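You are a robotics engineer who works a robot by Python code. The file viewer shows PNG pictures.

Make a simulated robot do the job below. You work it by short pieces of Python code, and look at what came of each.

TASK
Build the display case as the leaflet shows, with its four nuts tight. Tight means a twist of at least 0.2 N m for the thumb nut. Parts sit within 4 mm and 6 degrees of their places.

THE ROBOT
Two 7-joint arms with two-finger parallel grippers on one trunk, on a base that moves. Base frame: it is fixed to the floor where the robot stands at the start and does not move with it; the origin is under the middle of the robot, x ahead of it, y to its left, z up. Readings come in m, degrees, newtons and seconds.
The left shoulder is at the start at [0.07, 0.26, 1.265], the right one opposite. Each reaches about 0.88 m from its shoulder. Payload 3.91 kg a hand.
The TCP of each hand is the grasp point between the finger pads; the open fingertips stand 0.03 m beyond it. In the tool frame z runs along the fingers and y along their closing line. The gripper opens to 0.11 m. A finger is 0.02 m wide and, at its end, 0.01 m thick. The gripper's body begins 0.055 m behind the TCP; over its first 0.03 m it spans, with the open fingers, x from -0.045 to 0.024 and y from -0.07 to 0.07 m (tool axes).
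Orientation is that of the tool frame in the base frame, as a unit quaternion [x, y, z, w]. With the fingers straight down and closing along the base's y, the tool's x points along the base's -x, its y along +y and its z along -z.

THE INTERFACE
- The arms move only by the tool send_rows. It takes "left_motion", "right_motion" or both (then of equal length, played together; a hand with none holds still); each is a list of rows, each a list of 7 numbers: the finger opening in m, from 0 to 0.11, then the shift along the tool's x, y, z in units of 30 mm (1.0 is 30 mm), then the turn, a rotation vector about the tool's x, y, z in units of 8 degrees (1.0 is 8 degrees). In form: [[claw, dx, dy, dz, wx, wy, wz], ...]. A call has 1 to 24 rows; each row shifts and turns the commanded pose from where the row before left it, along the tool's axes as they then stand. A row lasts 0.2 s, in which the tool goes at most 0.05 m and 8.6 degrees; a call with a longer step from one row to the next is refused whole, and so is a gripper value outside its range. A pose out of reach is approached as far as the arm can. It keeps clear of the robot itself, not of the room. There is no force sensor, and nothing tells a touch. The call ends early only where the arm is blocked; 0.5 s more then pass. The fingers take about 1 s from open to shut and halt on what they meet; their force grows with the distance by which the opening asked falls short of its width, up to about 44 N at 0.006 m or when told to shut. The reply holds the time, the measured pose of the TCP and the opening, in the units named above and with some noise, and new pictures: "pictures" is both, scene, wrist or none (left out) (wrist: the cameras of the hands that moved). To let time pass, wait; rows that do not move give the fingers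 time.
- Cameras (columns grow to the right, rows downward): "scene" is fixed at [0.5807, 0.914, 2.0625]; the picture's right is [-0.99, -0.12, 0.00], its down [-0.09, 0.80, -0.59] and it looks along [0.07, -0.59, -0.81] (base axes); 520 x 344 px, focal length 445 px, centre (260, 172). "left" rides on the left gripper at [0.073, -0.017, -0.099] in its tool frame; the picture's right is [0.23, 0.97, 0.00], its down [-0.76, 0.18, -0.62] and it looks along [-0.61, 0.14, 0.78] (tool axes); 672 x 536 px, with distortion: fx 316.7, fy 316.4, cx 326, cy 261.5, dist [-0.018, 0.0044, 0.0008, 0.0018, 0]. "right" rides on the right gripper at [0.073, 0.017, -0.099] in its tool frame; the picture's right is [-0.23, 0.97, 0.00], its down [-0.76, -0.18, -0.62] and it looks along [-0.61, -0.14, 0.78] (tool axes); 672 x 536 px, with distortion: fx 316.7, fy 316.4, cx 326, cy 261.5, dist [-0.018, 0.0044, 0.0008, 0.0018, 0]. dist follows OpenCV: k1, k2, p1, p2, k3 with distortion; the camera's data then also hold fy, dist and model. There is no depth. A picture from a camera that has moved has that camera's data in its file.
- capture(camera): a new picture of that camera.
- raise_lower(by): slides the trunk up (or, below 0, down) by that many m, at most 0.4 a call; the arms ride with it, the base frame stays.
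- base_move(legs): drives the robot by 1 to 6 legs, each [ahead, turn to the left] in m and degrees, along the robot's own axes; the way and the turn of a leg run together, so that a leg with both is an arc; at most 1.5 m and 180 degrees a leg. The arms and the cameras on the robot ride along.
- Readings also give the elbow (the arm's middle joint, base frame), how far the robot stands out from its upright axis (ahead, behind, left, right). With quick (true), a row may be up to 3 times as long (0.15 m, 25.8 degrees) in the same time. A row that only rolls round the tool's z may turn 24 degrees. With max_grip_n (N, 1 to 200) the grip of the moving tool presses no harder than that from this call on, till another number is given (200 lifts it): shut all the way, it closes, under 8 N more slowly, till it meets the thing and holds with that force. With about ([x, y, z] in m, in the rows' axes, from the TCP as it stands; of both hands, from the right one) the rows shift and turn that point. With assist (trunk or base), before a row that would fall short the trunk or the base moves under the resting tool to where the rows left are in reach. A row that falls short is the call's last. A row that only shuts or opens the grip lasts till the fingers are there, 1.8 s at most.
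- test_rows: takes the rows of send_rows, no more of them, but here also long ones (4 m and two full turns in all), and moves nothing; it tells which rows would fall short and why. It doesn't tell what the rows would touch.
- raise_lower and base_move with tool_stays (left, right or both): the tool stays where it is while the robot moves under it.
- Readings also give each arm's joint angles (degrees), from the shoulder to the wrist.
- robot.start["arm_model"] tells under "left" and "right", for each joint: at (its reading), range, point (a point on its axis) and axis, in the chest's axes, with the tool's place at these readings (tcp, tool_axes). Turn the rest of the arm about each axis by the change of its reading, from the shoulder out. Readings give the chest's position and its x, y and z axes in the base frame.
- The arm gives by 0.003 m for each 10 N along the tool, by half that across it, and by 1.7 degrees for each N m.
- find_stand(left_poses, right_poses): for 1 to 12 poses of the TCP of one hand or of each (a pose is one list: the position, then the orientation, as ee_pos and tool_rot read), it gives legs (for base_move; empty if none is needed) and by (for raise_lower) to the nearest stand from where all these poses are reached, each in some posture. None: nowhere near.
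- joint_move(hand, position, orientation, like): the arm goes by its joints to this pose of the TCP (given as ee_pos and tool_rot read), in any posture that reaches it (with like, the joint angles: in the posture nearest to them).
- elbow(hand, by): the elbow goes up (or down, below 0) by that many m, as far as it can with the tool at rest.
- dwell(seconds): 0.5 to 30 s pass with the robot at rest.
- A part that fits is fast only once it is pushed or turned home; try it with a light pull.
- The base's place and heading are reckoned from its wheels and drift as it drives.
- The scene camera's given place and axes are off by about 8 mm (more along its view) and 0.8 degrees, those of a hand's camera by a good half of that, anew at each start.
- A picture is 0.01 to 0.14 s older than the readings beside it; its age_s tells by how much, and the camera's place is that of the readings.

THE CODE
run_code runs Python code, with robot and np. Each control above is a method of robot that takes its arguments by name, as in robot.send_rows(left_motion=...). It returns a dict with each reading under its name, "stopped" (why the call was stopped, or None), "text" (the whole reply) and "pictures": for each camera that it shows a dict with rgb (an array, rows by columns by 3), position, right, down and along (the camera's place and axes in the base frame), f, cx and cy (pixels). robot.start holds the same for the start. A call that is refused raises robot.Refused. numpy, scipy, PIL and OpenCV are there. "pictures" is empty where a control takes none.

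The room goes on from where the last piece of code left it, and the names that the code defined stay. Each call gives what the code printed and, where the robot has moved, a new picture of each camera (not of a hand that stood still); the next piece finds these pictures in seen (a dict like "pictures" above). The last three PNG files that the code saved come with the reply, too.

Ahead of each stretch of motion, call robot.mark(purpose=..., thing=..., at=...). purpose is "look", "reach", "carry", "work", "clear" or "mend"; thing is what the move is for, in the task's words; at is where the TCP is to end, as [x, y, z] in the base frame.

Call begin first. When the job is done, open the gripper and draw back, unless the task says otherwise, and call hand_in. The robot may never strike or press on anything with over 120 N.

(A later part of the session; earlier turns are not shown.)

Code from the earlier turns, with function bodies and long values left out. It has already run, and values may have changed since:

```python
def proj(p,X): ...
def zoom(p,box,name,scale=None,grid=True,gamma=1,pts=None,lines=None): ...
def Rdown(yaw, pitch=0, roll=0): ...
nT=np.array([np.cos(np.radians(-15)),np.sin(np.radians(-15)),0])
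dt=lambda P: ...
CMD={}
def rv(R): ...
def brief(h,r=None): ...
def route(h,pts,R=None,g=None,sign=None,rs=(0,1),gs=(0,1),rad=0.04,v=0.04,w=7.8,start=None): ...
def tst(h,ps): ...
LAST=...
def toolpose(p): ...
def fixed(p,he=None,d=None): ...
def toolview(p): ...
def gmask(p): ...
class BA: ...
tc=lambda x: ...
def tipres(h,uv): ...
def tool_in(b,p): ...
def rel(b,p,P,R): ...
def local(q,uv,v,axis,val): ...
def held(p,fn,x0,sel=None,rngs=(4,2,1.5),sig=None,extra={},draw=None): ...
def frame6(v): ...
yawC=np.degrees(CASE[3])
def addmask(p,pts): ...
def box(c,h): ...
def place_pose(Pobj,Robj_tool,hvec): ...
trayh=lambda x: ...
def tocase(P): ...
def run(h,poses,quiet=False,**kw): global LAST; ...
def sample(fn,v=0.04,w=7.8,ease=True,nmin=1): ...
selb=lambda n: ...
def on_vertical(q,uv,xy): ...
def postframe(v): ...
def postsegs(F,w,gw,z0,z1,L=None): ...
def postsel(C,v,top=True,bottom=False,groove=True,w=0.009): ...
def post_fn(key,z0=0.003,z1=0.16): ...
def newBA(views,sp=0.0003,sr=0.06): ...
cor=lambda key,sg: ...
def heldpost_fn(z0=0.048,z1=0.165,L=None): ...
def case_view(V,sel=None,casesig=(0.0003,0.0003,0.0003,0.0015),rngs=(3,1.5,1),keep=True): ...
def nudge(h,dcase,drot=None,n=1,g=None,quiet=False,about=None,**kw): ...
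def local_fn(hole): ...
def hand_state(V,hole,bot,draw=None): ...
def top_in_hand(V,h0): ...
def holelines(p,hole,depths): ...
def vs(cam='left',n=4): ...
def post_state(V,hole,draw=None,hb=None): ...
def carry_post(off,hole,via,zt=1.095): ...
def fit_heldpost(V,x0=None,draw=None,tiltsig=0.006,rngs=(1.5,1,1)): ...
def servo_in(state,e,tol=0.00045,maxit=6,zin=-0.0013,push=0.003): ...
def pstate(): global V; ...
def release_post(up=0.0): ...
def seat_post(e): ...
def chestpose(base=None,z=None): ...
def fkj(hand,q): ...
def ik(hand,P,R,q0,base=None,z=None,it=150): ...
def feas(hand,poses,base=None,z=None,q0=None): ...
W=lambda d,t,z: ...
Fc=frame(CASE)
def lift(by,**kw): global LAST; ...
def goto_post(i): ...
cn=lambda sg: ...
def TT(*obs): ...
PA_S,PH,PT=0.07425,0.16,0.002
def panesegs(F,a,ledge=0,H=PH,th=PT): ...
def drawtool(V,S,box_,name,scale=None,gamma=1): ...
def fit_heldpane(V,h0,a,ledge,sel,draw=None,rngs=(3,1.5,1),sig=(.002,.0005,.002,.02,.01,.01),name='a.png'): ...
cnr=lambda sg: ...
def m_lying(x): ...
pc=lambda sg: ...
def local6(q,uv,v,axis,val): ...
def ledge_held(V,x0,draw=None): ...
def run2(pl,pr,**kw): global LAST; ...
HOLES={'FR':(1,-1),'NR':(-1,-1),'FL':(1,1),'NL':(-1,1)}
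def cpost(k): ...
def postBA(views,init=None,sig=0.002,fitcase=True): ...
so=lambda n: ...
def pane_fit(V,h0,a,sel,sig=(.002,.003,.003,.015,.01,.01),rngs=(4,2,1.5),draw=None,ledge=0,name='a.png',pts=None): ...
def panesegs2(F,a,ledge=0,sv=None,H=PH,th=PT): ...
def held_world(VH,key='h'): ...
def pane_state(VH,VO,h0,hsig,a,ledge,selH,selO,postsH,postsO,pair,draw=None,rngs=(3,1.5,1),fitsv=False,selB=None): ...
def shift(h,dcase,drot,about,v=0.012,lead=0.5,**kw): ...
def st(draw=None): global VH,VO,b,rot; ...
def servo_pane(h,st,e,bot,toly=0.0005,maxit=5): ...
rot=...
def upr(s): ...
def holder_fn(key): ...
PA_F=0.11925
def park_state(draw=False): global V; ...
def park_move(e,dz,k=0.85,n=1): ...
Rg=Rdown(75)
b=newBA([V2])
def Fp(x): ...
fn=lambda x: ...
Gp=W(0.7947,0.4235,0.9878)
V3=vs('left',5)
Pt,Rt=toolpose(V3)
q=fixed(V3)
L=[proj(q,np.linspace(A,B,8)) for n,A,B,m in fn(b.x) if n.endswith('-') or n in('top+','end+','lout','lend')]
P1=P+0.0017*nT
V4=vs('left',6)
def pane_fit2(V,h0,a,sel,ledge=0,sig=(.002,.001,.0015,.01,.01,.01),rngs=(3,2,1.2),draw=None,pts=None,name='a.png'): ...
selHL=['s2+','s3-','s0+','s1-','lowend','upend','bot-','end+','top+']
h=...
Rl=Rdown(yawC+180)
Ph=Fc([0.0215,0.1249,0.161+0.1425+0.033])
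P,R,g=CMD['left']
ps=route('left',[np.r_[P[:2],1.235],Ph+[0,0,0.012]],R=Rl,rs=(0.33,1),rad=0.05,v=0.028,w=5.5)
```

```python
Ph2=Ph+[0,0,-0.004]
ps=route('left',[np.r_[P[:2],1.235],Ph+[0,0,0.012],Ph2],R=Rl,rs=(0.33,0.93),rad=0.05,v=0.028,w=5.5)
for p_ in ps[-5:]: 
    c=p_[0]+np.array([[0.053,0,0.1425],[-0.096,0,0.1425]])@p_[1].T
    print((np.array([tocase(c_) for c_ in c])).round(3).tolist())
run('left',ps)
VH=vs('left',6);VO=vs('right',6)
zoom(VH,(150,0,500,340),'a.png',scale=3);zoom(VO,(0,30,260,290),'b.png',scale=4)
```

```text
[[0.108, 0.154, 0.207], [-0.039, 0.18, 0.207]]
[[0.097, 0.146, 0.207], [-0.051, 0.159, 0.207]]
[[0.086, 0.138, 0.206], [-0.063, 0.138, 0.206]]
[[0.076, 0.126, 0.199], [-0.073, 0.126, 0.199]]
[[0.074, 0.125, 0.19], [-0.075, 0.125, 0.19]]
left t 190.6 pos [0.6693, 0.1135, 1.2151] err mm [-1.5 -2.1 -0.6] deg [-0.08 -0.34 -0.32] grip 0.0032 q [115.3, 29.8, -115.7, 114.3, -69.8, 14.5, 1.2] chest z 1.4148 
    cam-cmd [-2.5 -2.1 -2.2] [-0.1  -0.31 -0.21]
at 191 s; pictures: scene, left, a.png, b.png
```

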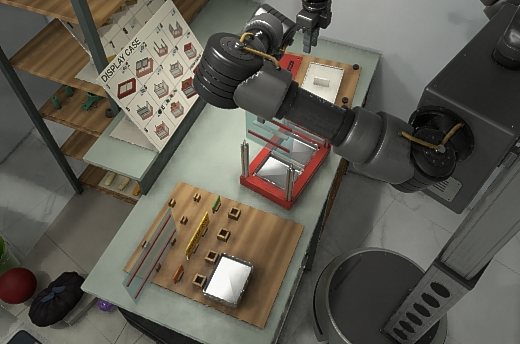

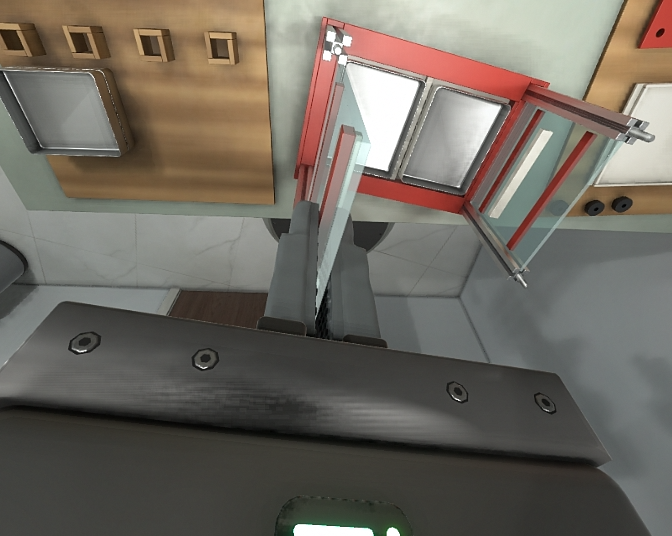

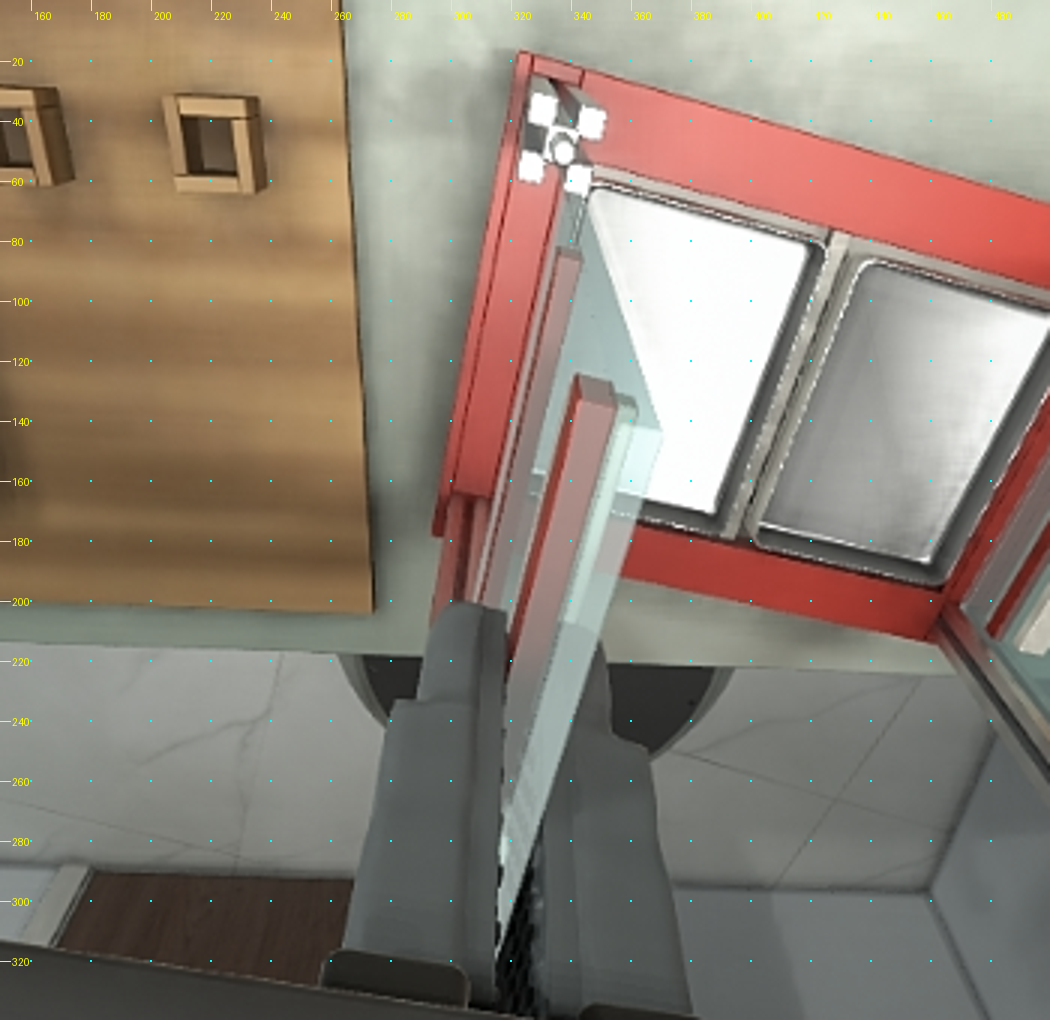

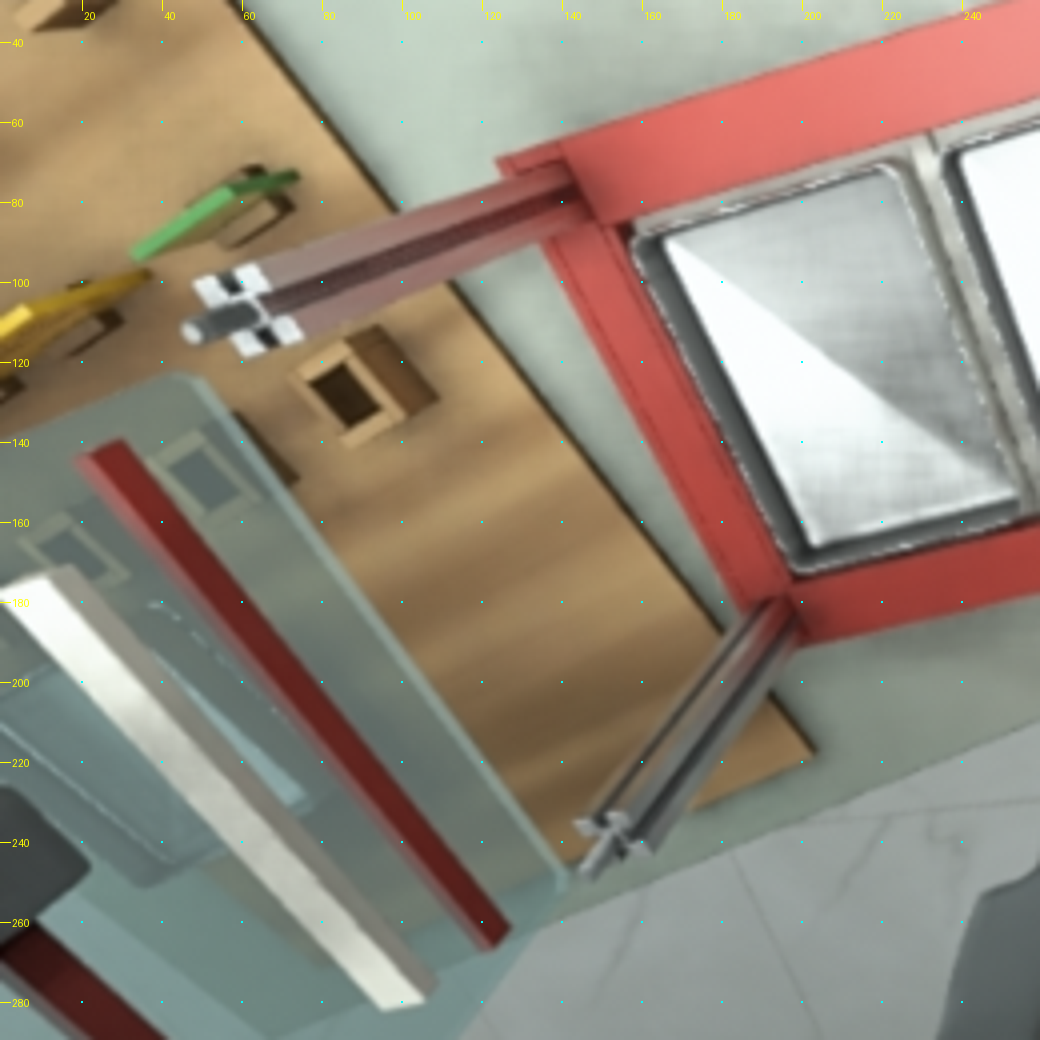

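```python
hL=np.array([-0.0210,-0.0001,-0.0178,-0.002,0.0,0.001])
selHL=['s2+','s3-','s0+','s1-','bot-','end+','top+']
selOL=['bot+','end-','rear+','s3+','s2+','u3+','u1+']
def st(draw=None,hs=[.0006,.0003,.001,.002,.004,.004]):
    global VH,VO,b,rot
    VH=vs('left',6);VO=vs('right',6)
    e,rot,b=pane_state(VH,VO,hL,hs,PA_S,1,selHL,selOL,['FL','FR','NR'],['FL','NL'],('FL','NL'),draw=draw)
    return e
e=st(draw=[(290,10,400,210),(0,60,220,290)])
print({k:(b.x['P'+k]*1000).round(2) for k in HOLES},b.x['case'])
```

```text
bottom-posts mm [ 0.36 -3.06 29.46] rot deg [ 0.16 -0.48 -0.01] | h [-21.   -0.  -18.6  -0.5   3.5  -1.7] res [0.31, 0.25, 0.27, 0.23, 0.19, 0.2, 0.28, 0.35]
{'FR': array([-0.12, -0.18, -0.34, -4.79]), 'NR': array([-0.1 ,  0.11, -0.27, -3.64]), 'FL': array([-0.15, -0.37, -0.05, -4.18]), 'NL': array([ 0.24, -0.34, -0.24, -4.43])} [ 0.5976  0.0123  0.883  -0.4465]
at 191 s; pictures: a.png, b.png
```

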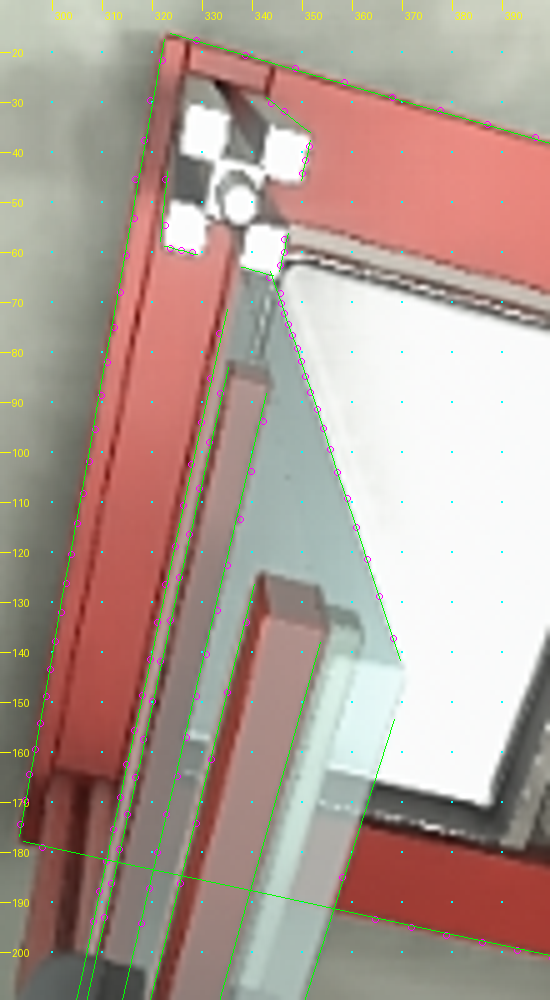

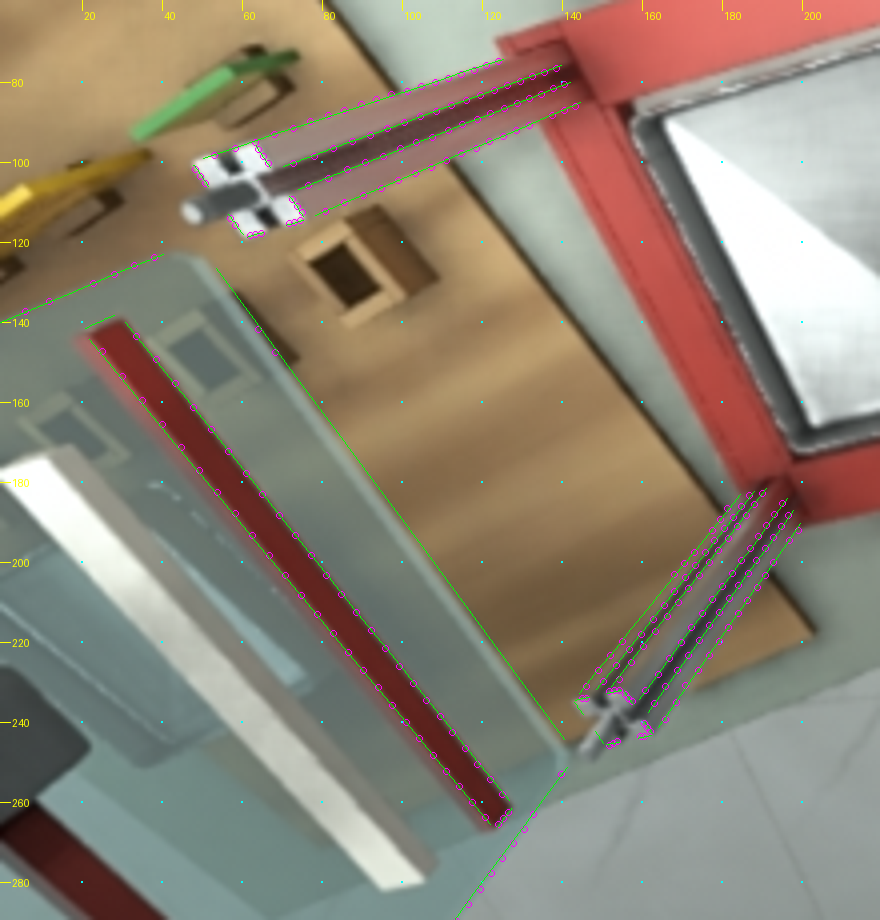

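```python
selOL=['end-','rear+','s3+','s2+','bot+']
LATAX=1;PA=PA_S
bot=np.array([-0.021,0,0.142])
shift('left',[-e[0],-e[1]*0.9,-(e[2]-0.0045)],-rot*0.8,bot,v=0.010)
e=st(draw=[(290,10,400,210),(0,60,220,290)])
```

```text
left t 192.0 pos [0.6714, 0.1175, 1.1897] err mm [-1.3 -0.6 -0.9] deg [-0.25 -0.24 -0.22] grip 0.0032 q [113.3, 30.1, -118.0, 114.0, -67.4, 12.1, 0.3] chest z 1.414 
    cam-cmd [-1.2 -2.1 -0.6] [-0.23 -0.26 -0.3 ]
bottom-posts mm [-0.21  0.73  4.61] rot deg [-0.06  0.05 -0.19] | h [-21.   -0.1 -18.7  -0.7   0.3  -0.2] res [0.32, 0.29, 0.27, 0.15, 0.17, 0.19, 0.22, 0.39]
at 192 s; pictures: scene, left, a.png, b.png
```

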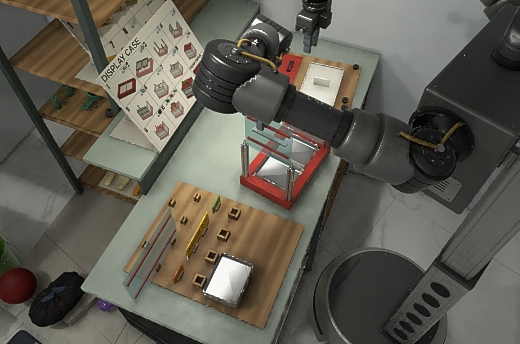

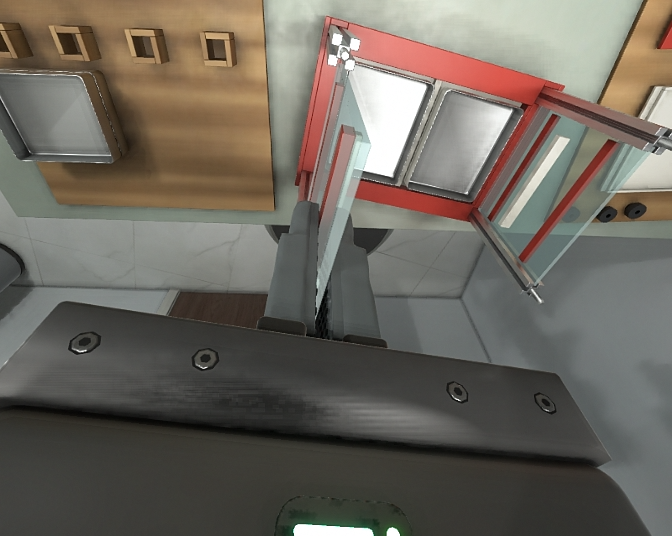

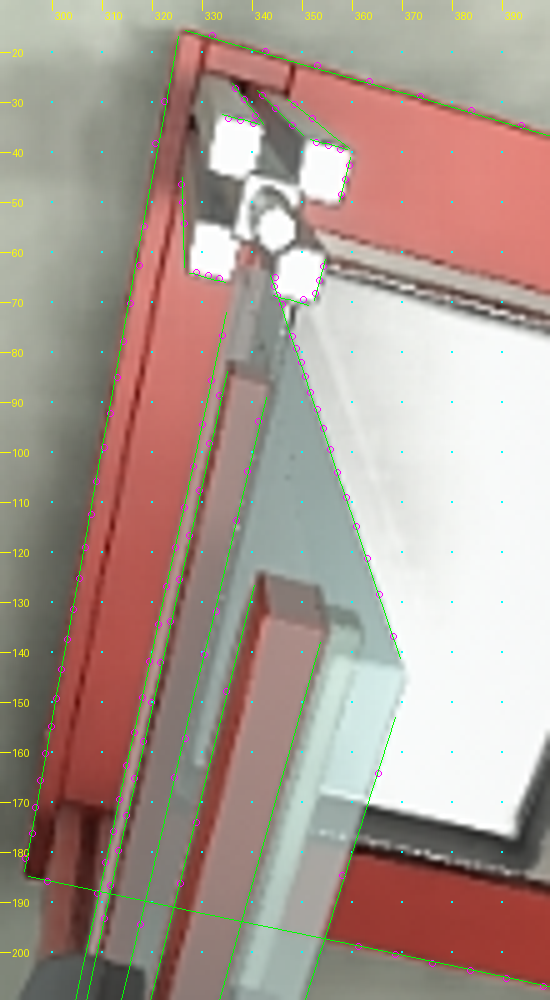

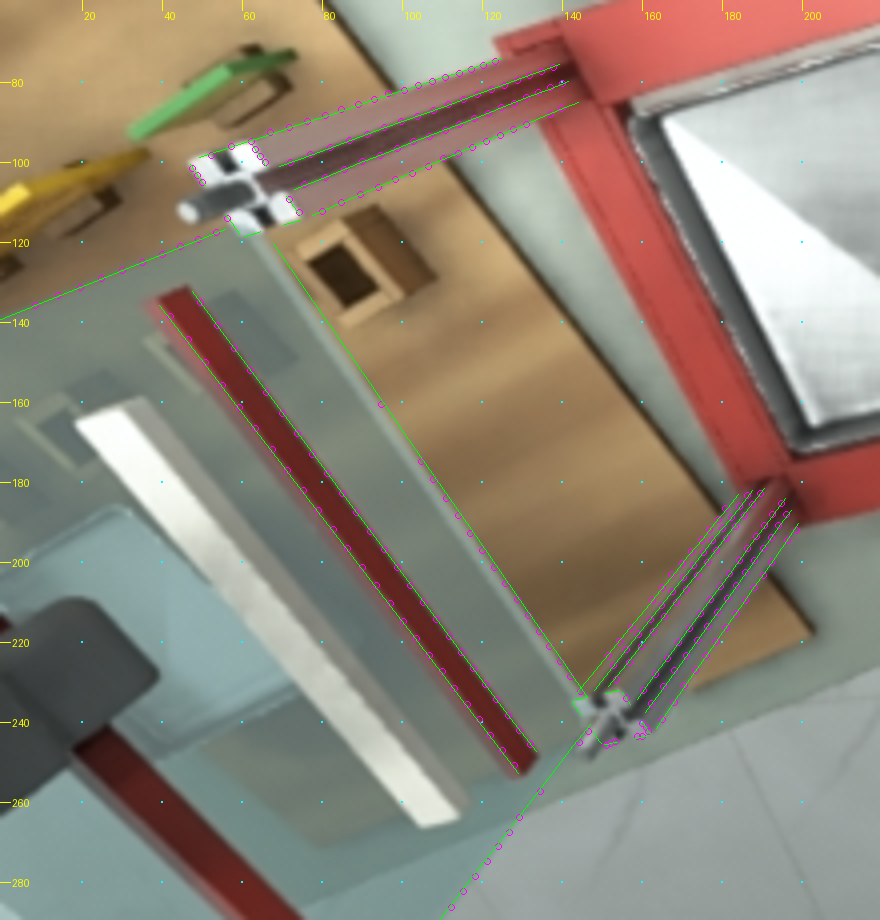

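```python
e=servo_pane('left',st,e,bot)
brief('left')
e=st(draw=[(290,10,400,210),(0,60,220,290)])
```

```text
bottom-posts mm [0.16 0.76 1.46] rot deg [-0.07  0.06 -0.16] | h [-21.   -0.1 -18.9  -0.8   0.7   0.2] res [0.32, 0.29, 0.26, 0.16, 0.17, 0.21, 0.22, 0.36]
bottom-posts mm [ 0.02 -0.72  0.43] rot deg [-0.18 -0.   -0.19] | h [-20.9  -0.1 -19.   -0.9   1.   -1.1] res [0.33, 0.19, 0.26, 0.17, 0.18, 0.2, 0.18, 0.34]
bottom-posts mm [-0.49  0.94 -0.38] rot deg [-0.13 -0.09  0.4 ] | h [-21.   -0.1 -18.7  -0.8   2.2   0. ] res [0.3, 0.29, 0.24, 0.17, 0.15, 0.19, 0.25, 0.38]
bottom-posts mm [-0.5   0.29 -0.62] rot deg [ 0.09  0.25 -0.1 ] | h [-21.   -0.1 -18.9  -1.1  -0.3   0.7] res [0.32, 0.31, 0.27, 0.15, 0.16, 0.2, 0.23, 0.35]
bottom-posts mm [ -0.44  -0.49 -10.32] rot deg [ 0.06  0.17 -0.11] | h [-21.   -0.1 -18.7  -0.9   0.2   1. ] res [0.36, 0.3, 0.26, 0.16, 0.16, 0.18, 0.24, 0.31]
left t 195.4 pos [0.6705, 0.1153, 1.1742] err mm [-2.2 -1.1 -0.2] deg [-0.03 -0.29 -0.17] grip 0.0032 q [111.3, 29.6, -118.3, 113.4, -66.9, 10.4, 0.5] chest z 1.4143 
bottom-posts mm [ -0.44  -0.49 -10.33] rot deg [ 0.06  0.17 -0.11] | h [-21.   -0.1 -18.7  -0.9   0.2   1. ] res [0.37, 0.3, 0.26, 0.17, 0.16, 0.18, 0.24, 0.31]
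at 195 s; pictures: scene, left, a.png, b.png
```

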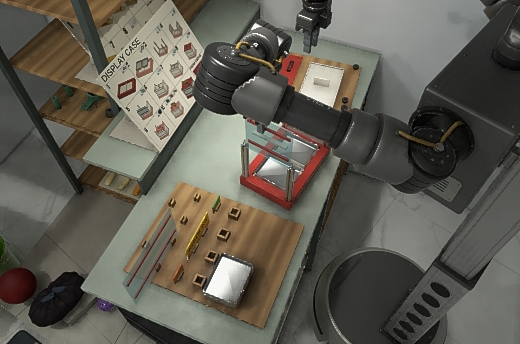

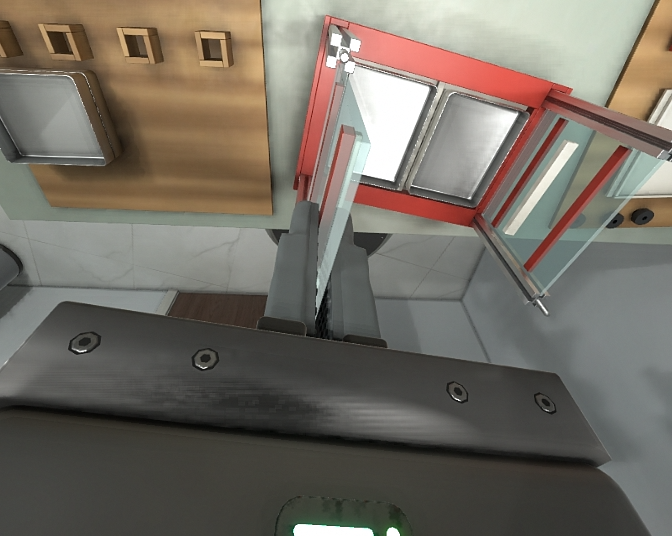

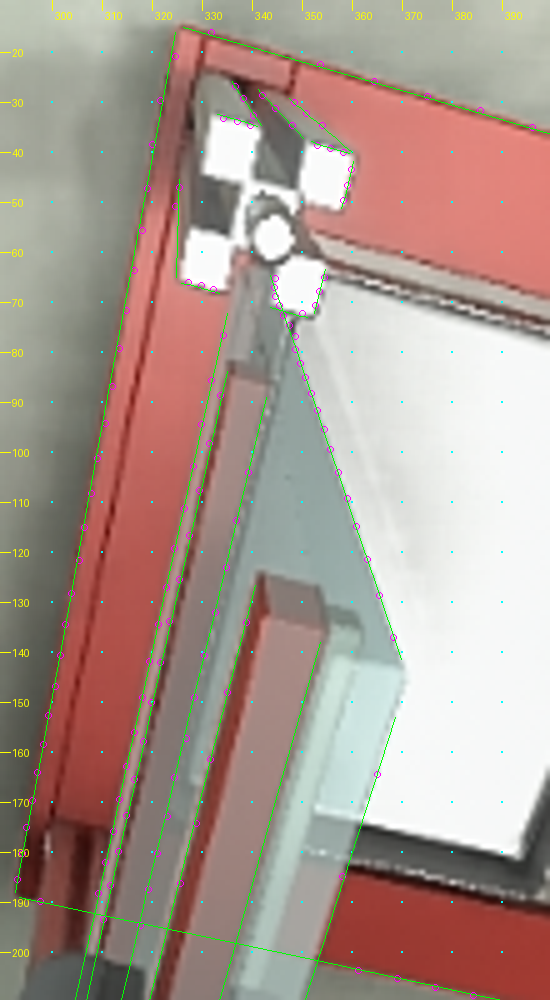

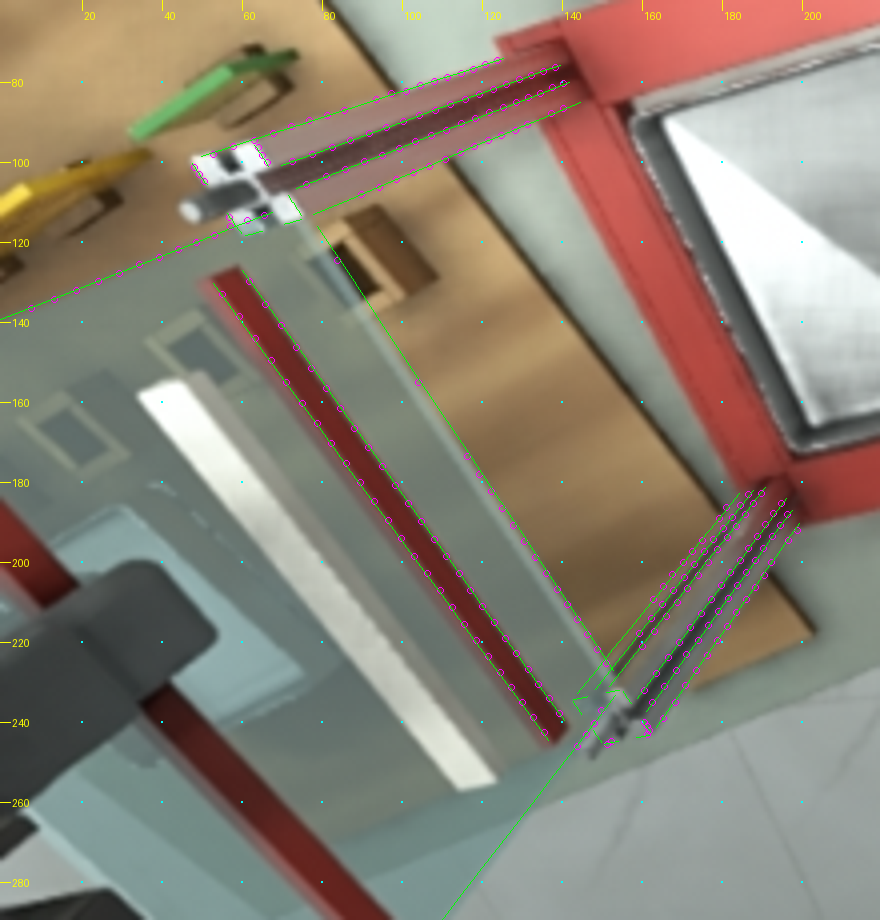

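```python
def zlag(h): return (CMD[h][0][2]-toolpose(VH)[0][2])
for zt in (-0.07,-0.150):
    shift('left',[-e[0]*.8,-e[1]*.8,zt-e[2]],-rot*0.6,bot,v=0.016,quiet=True)
    e=st();print('lag',zlag('left'),LAST['left_grip_width'])
    if abs(e[2]-zt)>0.004: break
e=st(draw=[(280,0,430,210),(0,60,260,290)])
```

```text
bottom-posts mm [ -0.37  -0.41 -69.58] rot deg [-0.04  0.5   0.21] | h [-21.   -0.1 -19.1  -0.2  -3.3   0.6] res [0.36, 0.27, 0.24, 0.21, 0.21, 0.22, 0.23, 0.33]
lag 9.115025408679145e-06 0.0032
bottom-posts mm [  -0.74   -0.21 -151.31] rot deg [-0.13  0.01  0.07] | h [-21.2  -0.2 -18.8  -0.9  -2.1  -0.4] res [0.31, 0.27, 0.14, 0.17, 0.19, 0.22, 0.29, 0.25]
lag 0.0018192240859780107 0.0032
bottom-posts mm [  -0.79   -0.21 -151.32] rot deg [-0.14  0.03  0.06] | h [-21.2  -0.2 -18.8  -0.9  -2.4  -0.3] res [0.31, 0.27, 0.14, 0.17, 0.19, 0.23, 0.29, 0.24]
at 199 s; pictures: scene, left, a.png, b.png
```

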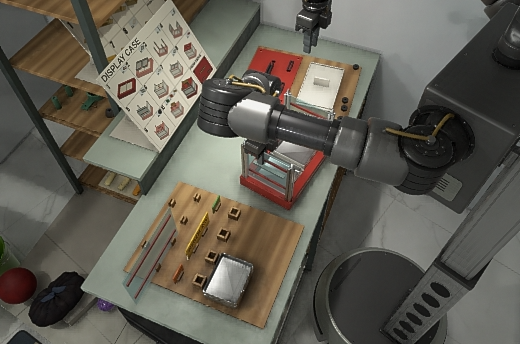

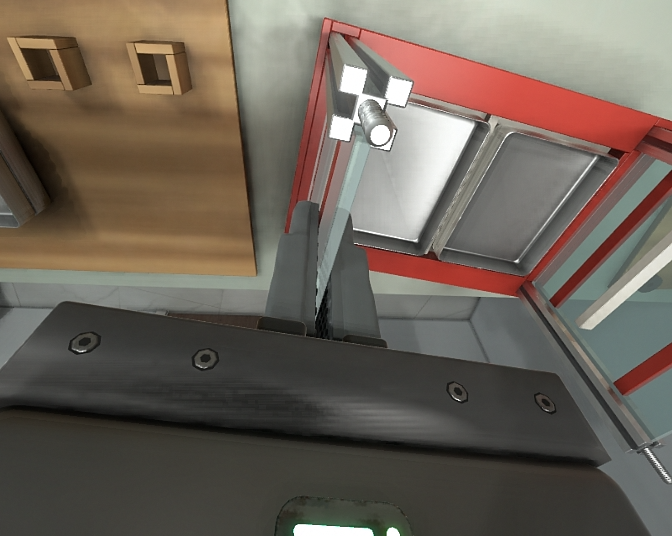

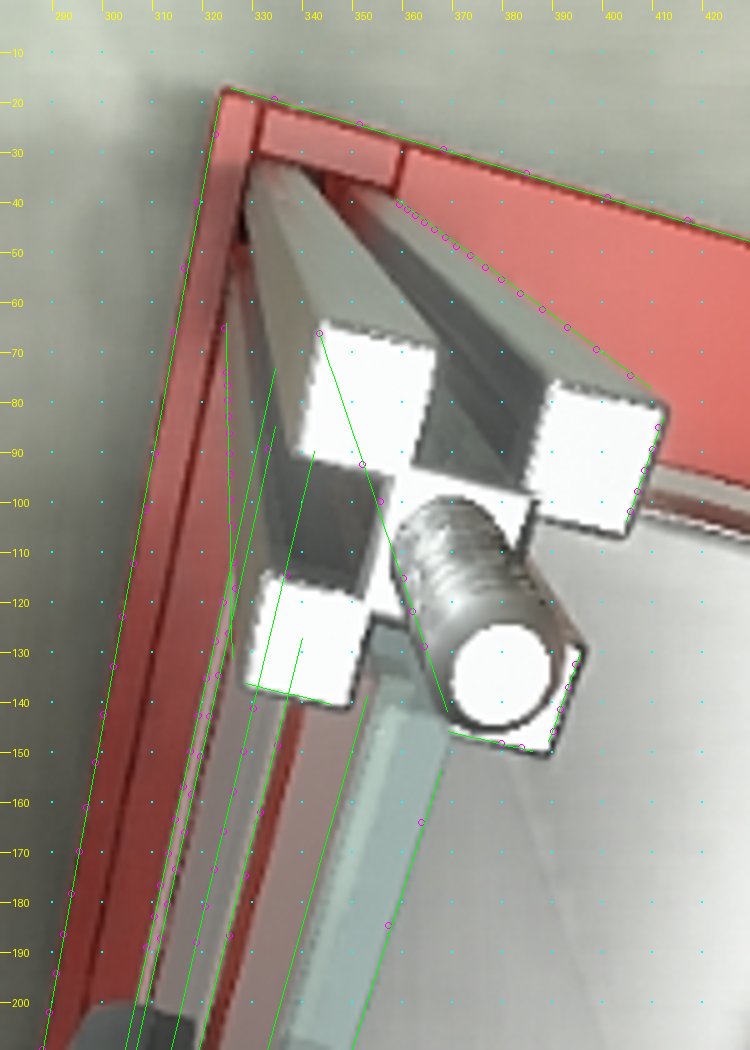

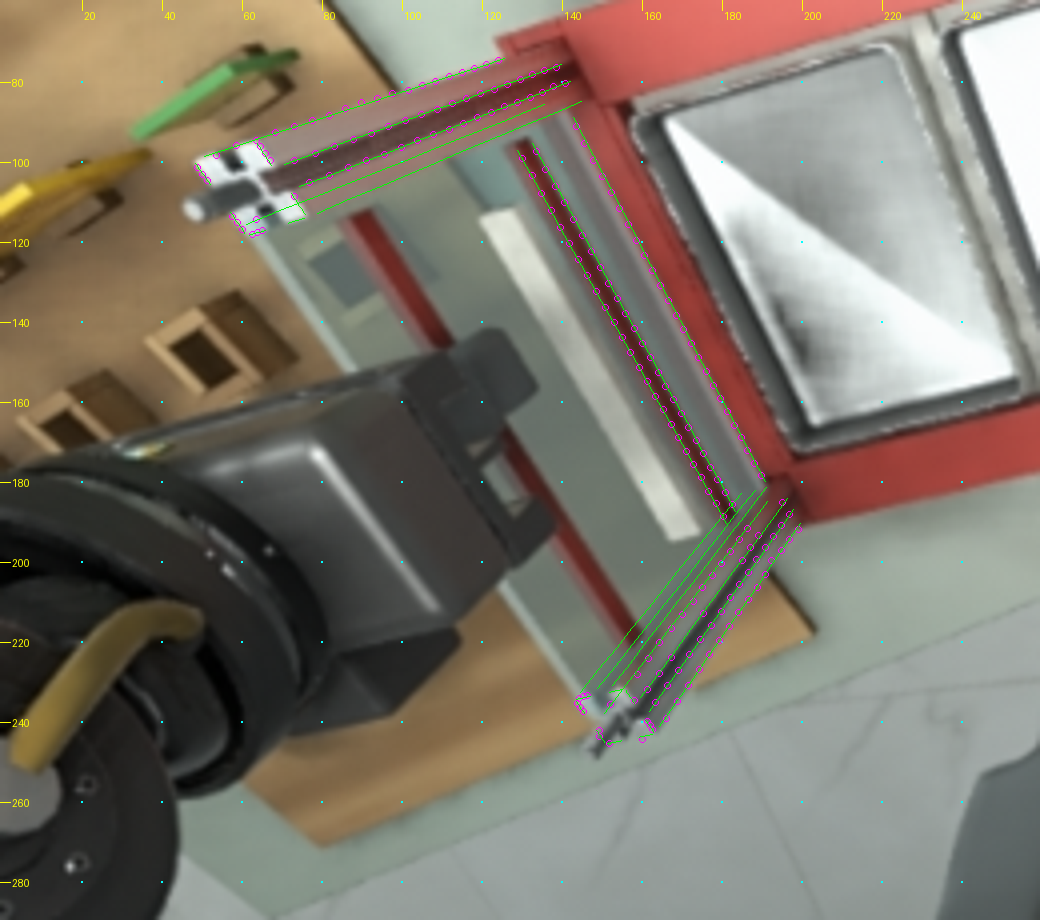

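```python
robot.mark(purpose='work',thing='second side pane',at=(CMD['left'][0]-[0,0,0.01]).tolist())
shift('left',[0.0004,0,-0.0135],[0,0,0],bot,v=0.006)
e=st();print('lag',zlag('left'))
zoom(VH,(280,0,460,230),'a.png',scale=5);zoom(VO,(0,60,260,290),'b.png',scale=4)
```

```text
left t 200.2 pos [0.6694, 0.1152, 1.0247] err mm [-3.6 -1.8  3.8] deg [ 0.27  0.04 -0.22] grip 0.0032 q [92.9, 26.5, -123.8, 103.1, -57.7, -4.3, -6.4] chest z 1.4166 
    cam-cmd [-3.2 -3.4  2. ] [ 0.11  0.13 -0.08]
bottom-posts mm [   1.77   -0.32 -160.8 ] rot deg [ 0.01 -0.3   0.08] | h [-20.2  -0.4 -18.8  -1.7   7.7  -1.3] res [0.37, 0.24, 0.2, 0.16, 0.27, 0.23, 0.26, 0.27]
lag -0.0028868522822418363
at 200 s; pictures: scene, left, a.png, b.png
```

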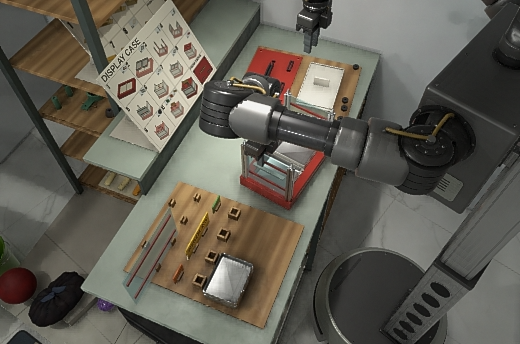

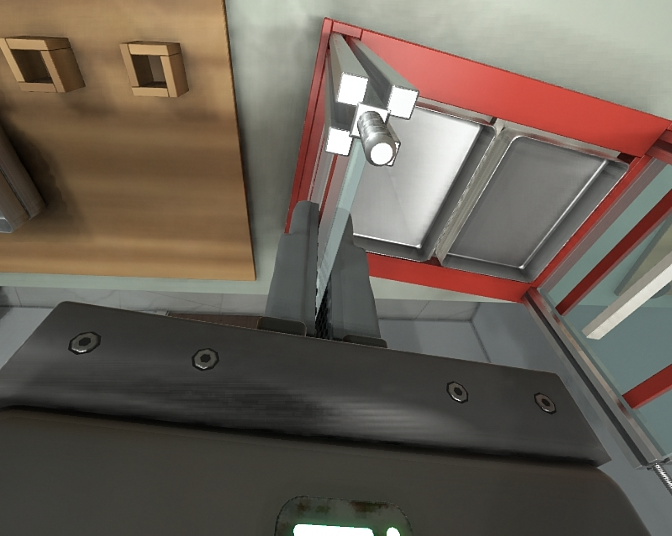

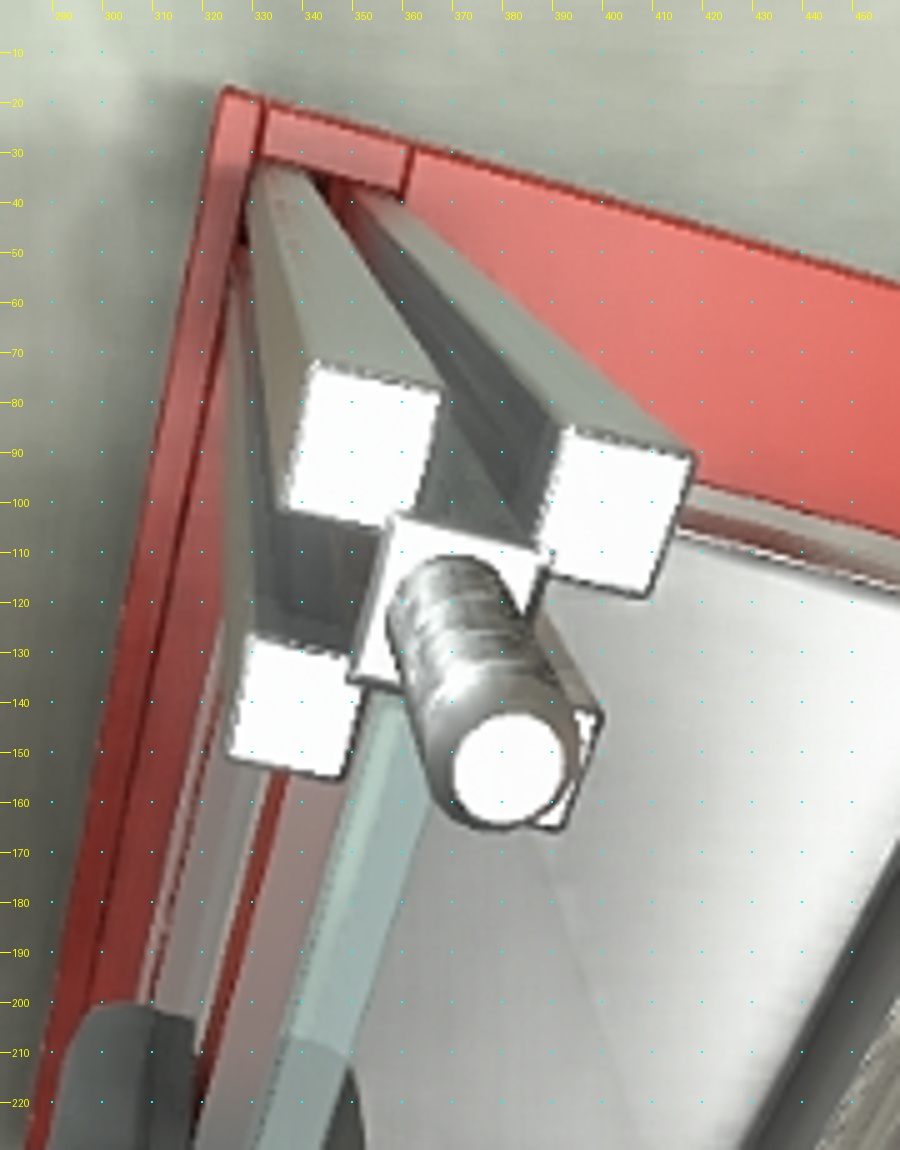

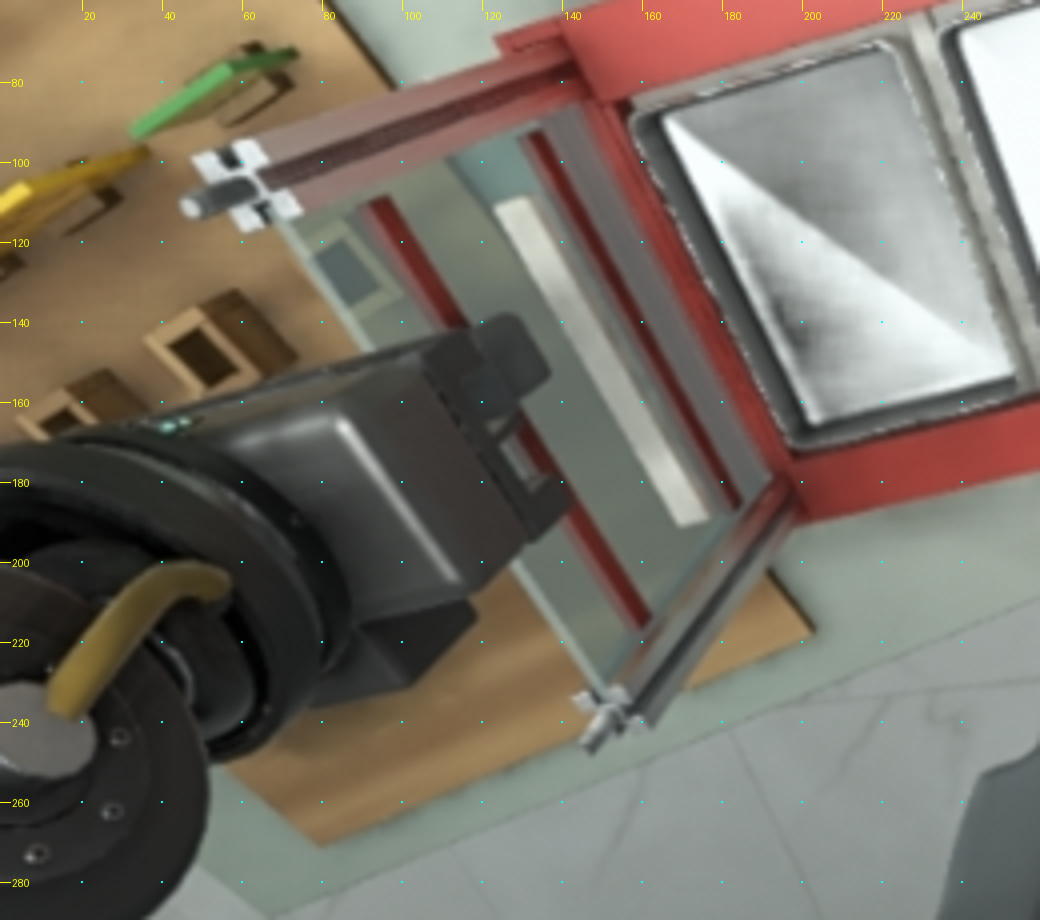

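```python
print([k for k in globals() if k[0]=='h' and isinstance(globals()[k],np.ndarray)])
for k in globals().copy():
    if k[0]=='h' and isinstance(globals()[k],np.ndarray) and globals()[k].shape==(6,): print(k,(globals()[k]*1000).round(1))
Rf=Rdown(yawC+90)
print(feas('left',[('hov',W(0.7955,0.61,1.052),Rdown(75)),('grip',W(0.7955,0.61,0.987),Rdown(75)),('up',W(0.7955,0.61,1.15),Rdown(75)),('up2',W(0.7955,0.61,1.235),Rdown(75)),('ins',Fc([-0.0799,-0.04,0.34]),Rf),('low',Fc([-0.0799,-0.04,0.143]),Rf)],q0=[90.6, 35.7, -117.6, 63.8, -65.3, 11.8, -129.8]))
P,R,g=CMD['left']
ps=route('left',[P+[0,0,0.085],W(0.76,0.45,1.105),W(0.7955,0.61,1.075),W(0.7955,0.61,1.052)],R=Rdown(75),rs=(0.2,0.9),rad=0.03,g=0.03,start=(P,R,0.025))
tst('left',ps)
for p_ in ps: print(tocase(p_[0]).round(3),dt(p_[0]).round(3))
```

```text
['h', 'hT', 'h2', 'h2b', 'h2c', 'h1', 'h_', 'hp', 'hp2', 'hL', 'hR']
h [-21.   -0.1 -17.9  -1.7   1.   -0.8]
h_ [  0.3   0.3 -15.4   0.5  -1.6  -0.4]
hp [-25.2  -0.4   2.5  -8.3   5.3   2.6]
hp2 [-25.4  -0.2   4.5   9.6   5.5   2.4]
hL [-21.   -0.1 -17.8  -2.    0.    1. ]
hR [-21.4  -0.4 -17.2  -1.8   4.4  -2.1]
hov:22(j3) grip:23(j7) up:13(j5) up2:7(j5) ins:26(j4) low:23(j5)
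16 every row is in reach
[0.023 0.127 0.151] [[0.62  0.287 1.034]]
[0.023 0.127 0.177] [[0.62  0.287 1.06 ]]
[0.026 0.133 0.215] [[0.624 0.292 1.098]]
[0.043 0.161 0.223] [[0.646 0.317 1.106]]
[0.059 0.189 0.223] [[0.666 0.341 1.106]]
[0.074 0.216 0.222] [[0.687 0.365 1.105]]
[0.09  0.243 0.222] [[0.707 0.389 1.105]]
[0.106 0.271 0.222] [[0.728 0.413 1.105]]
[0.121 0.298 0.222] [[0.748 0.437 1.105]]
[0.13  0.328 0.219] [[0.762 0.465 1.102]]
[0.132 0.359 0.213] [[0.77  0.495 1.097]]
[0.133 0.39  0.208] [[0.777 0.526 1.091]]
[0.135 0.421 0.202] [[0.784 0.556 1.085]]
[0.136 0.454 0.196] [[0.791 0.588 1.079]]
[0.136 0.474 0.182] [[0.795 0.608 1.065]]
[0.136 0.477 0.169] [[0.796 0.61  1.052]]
at 200 s; pictures: scene
```

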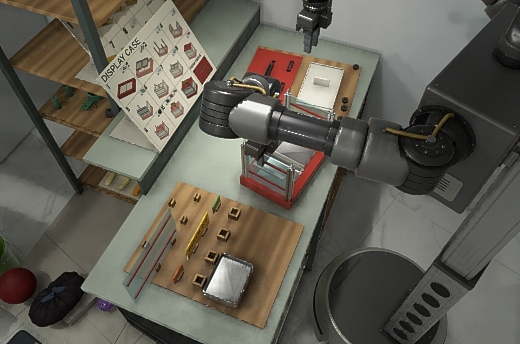

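```python
robot.mark(purpose='clear',thing='second side pane',at=(P+[0,0,0.08]).tolist())
run('left',[(P+[0,0,0.003],R,0.025)],quiet=True)
robot.mark(purpose='reach',thing='front pane',at=W(0.7955,0.61,0.987).tolist())
P,R,g=CMD['left']
ps=route('left',[P+[0,0,0.085],W(0.76,0.45,1.105),W(0.7955,0.61,1.075),W(0.7955,0.61,1.052)],R=Rdown(75),rs=(0.2,0.9),rad=0.03,g=0.03)
run('left',ps)
V2=vs('left',6);VO=vs('right',6)
zoom(V2,(250,0,420,340),'a.png',scale=4);zoom(VO,(0,0,400,290),'b.png',scale=3)
```

```text
left t 205.0 pos [0.9253, 0.3817, 1.0507] err mm [-1.  -1.6 -1.3] deg [ 0.09  0.07 -0.27] grip 0.0297 q [94.9, 51.1, -129.2, 60.4, -59.8, 19.3, -147.0] chest z 1.4129 
    cam-cmd [-1.9 -2.3 -2. ] [ 0.09 -0.02 -0.23]
at 205 s; pictures: scene, left, a.png, b.png
```

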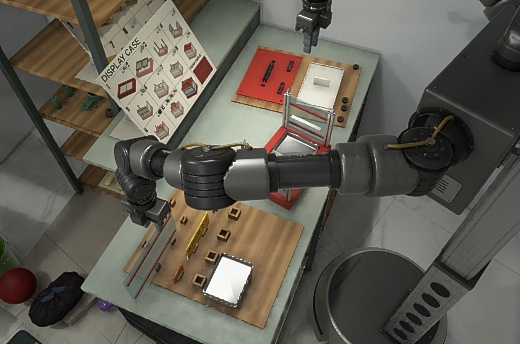

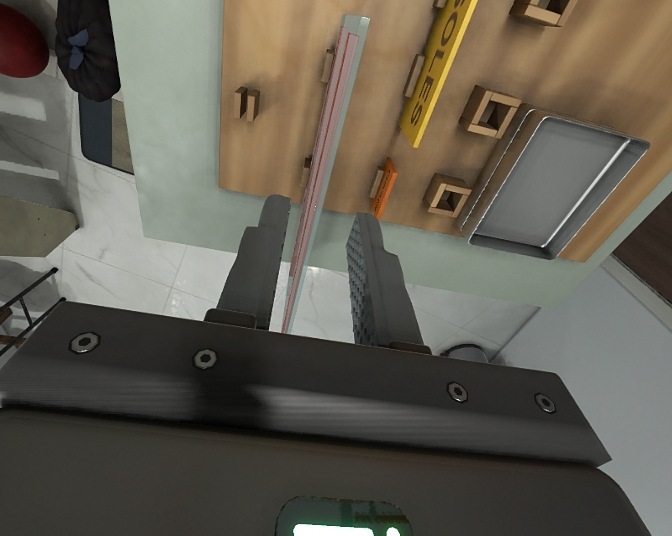

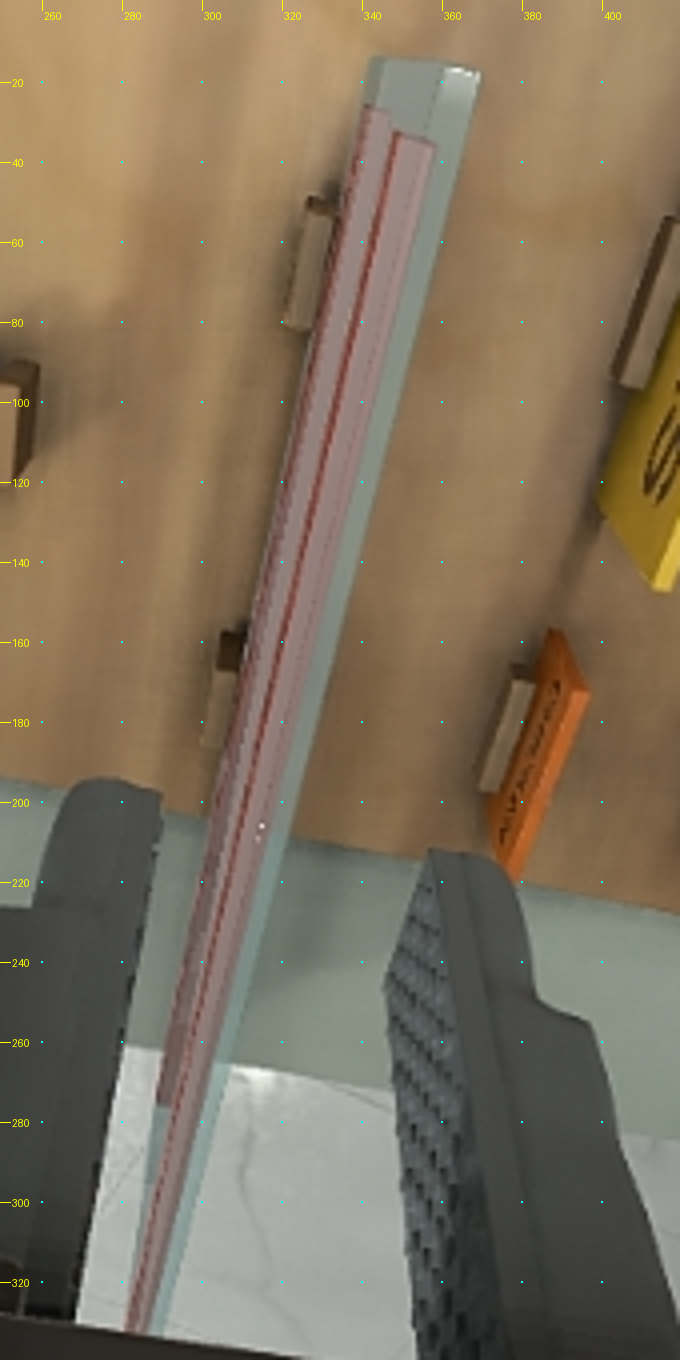

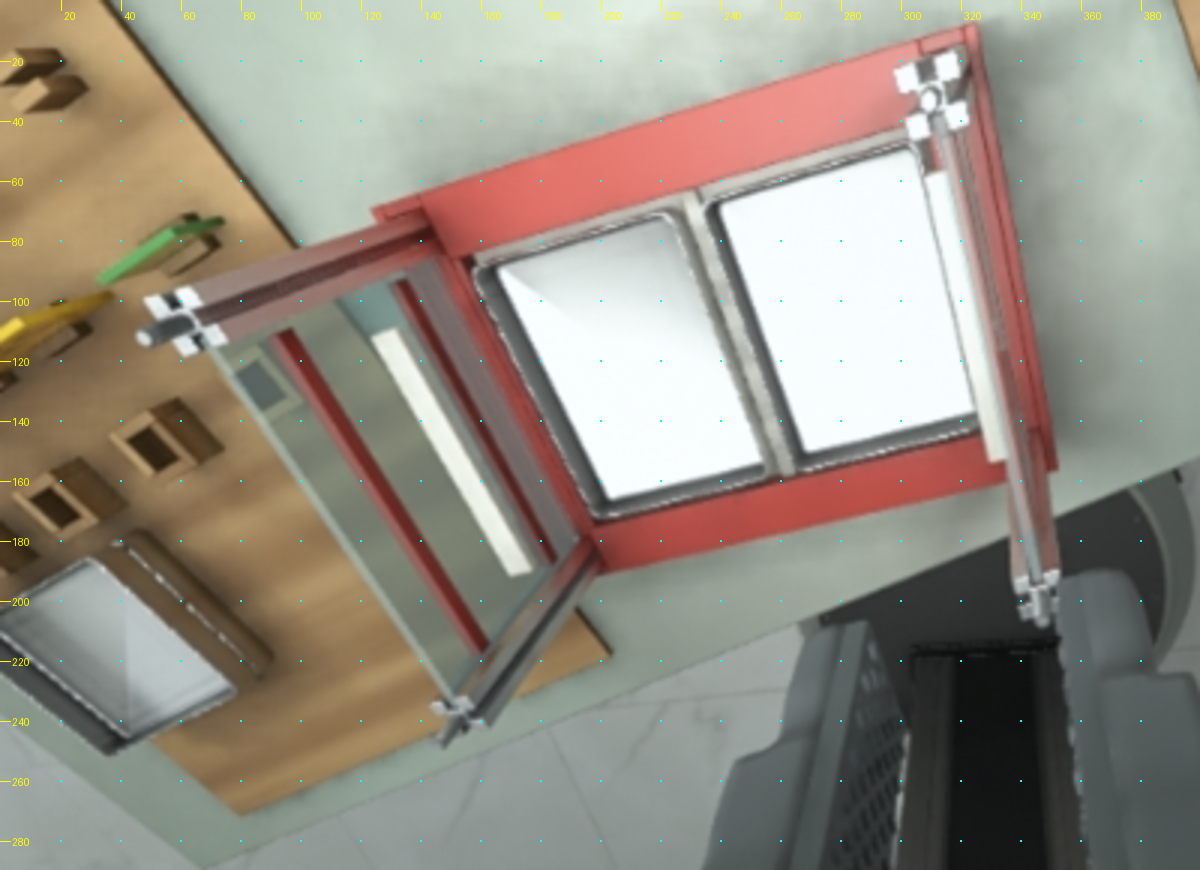

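```python
a=PA_F
b=newBA([V2]);b.par('p',np.r_[W(0.795,0.65,1.0055),0,0,0],[.004,.006,.0007,.03,.03,.02])
b.addpt(V2,lambda x:Fp(x)([[a,-PT,0],[a,PT,0],[a,-PT,PH-.005]]),[(360.3,15.2),(369.3,17.2),(342.3,13.6)],0.7)
b.solve()
fn=lambda x:panesegs2(Fp(x),a,0)
b.add(V2,fn,['top+','bot-','s0+','s1-','s3-']);b.fit((4,2,1.2))
F=Fp(b.x);print(dt(F([[a,0,0],[-a,0,0],[a,0,PH],[-a,0,PH]])),np.degrees(b.x['p'][3:]))
q=b.posed(V2)
L=[proj(q,np.linspace(A,B,8)) for n,A,B,m in fn(b.x) if n in('top+','bot-','s0+','s1-','s3-','end-','rear-','lowend','upend','u3-')]
zoom(V2,(270,0,390,335),'a.png',scale=4,lines=L,pts=np.vstack([o[5] for o in b.obs]))
zoom(V2,(320,0,380,60),'b.png',scale=14,lines=L)
```

```text
[[0.7954 0.5296 1.0055]
 [0.7958 0.7681 1.0054]
 [0.7947 0.5296 0.8455]
 [0.795  0.7681 0.8454]] [ 0.0575  0.2526 -0.0933]
at 205 s; pictures: a.png, b.png
```

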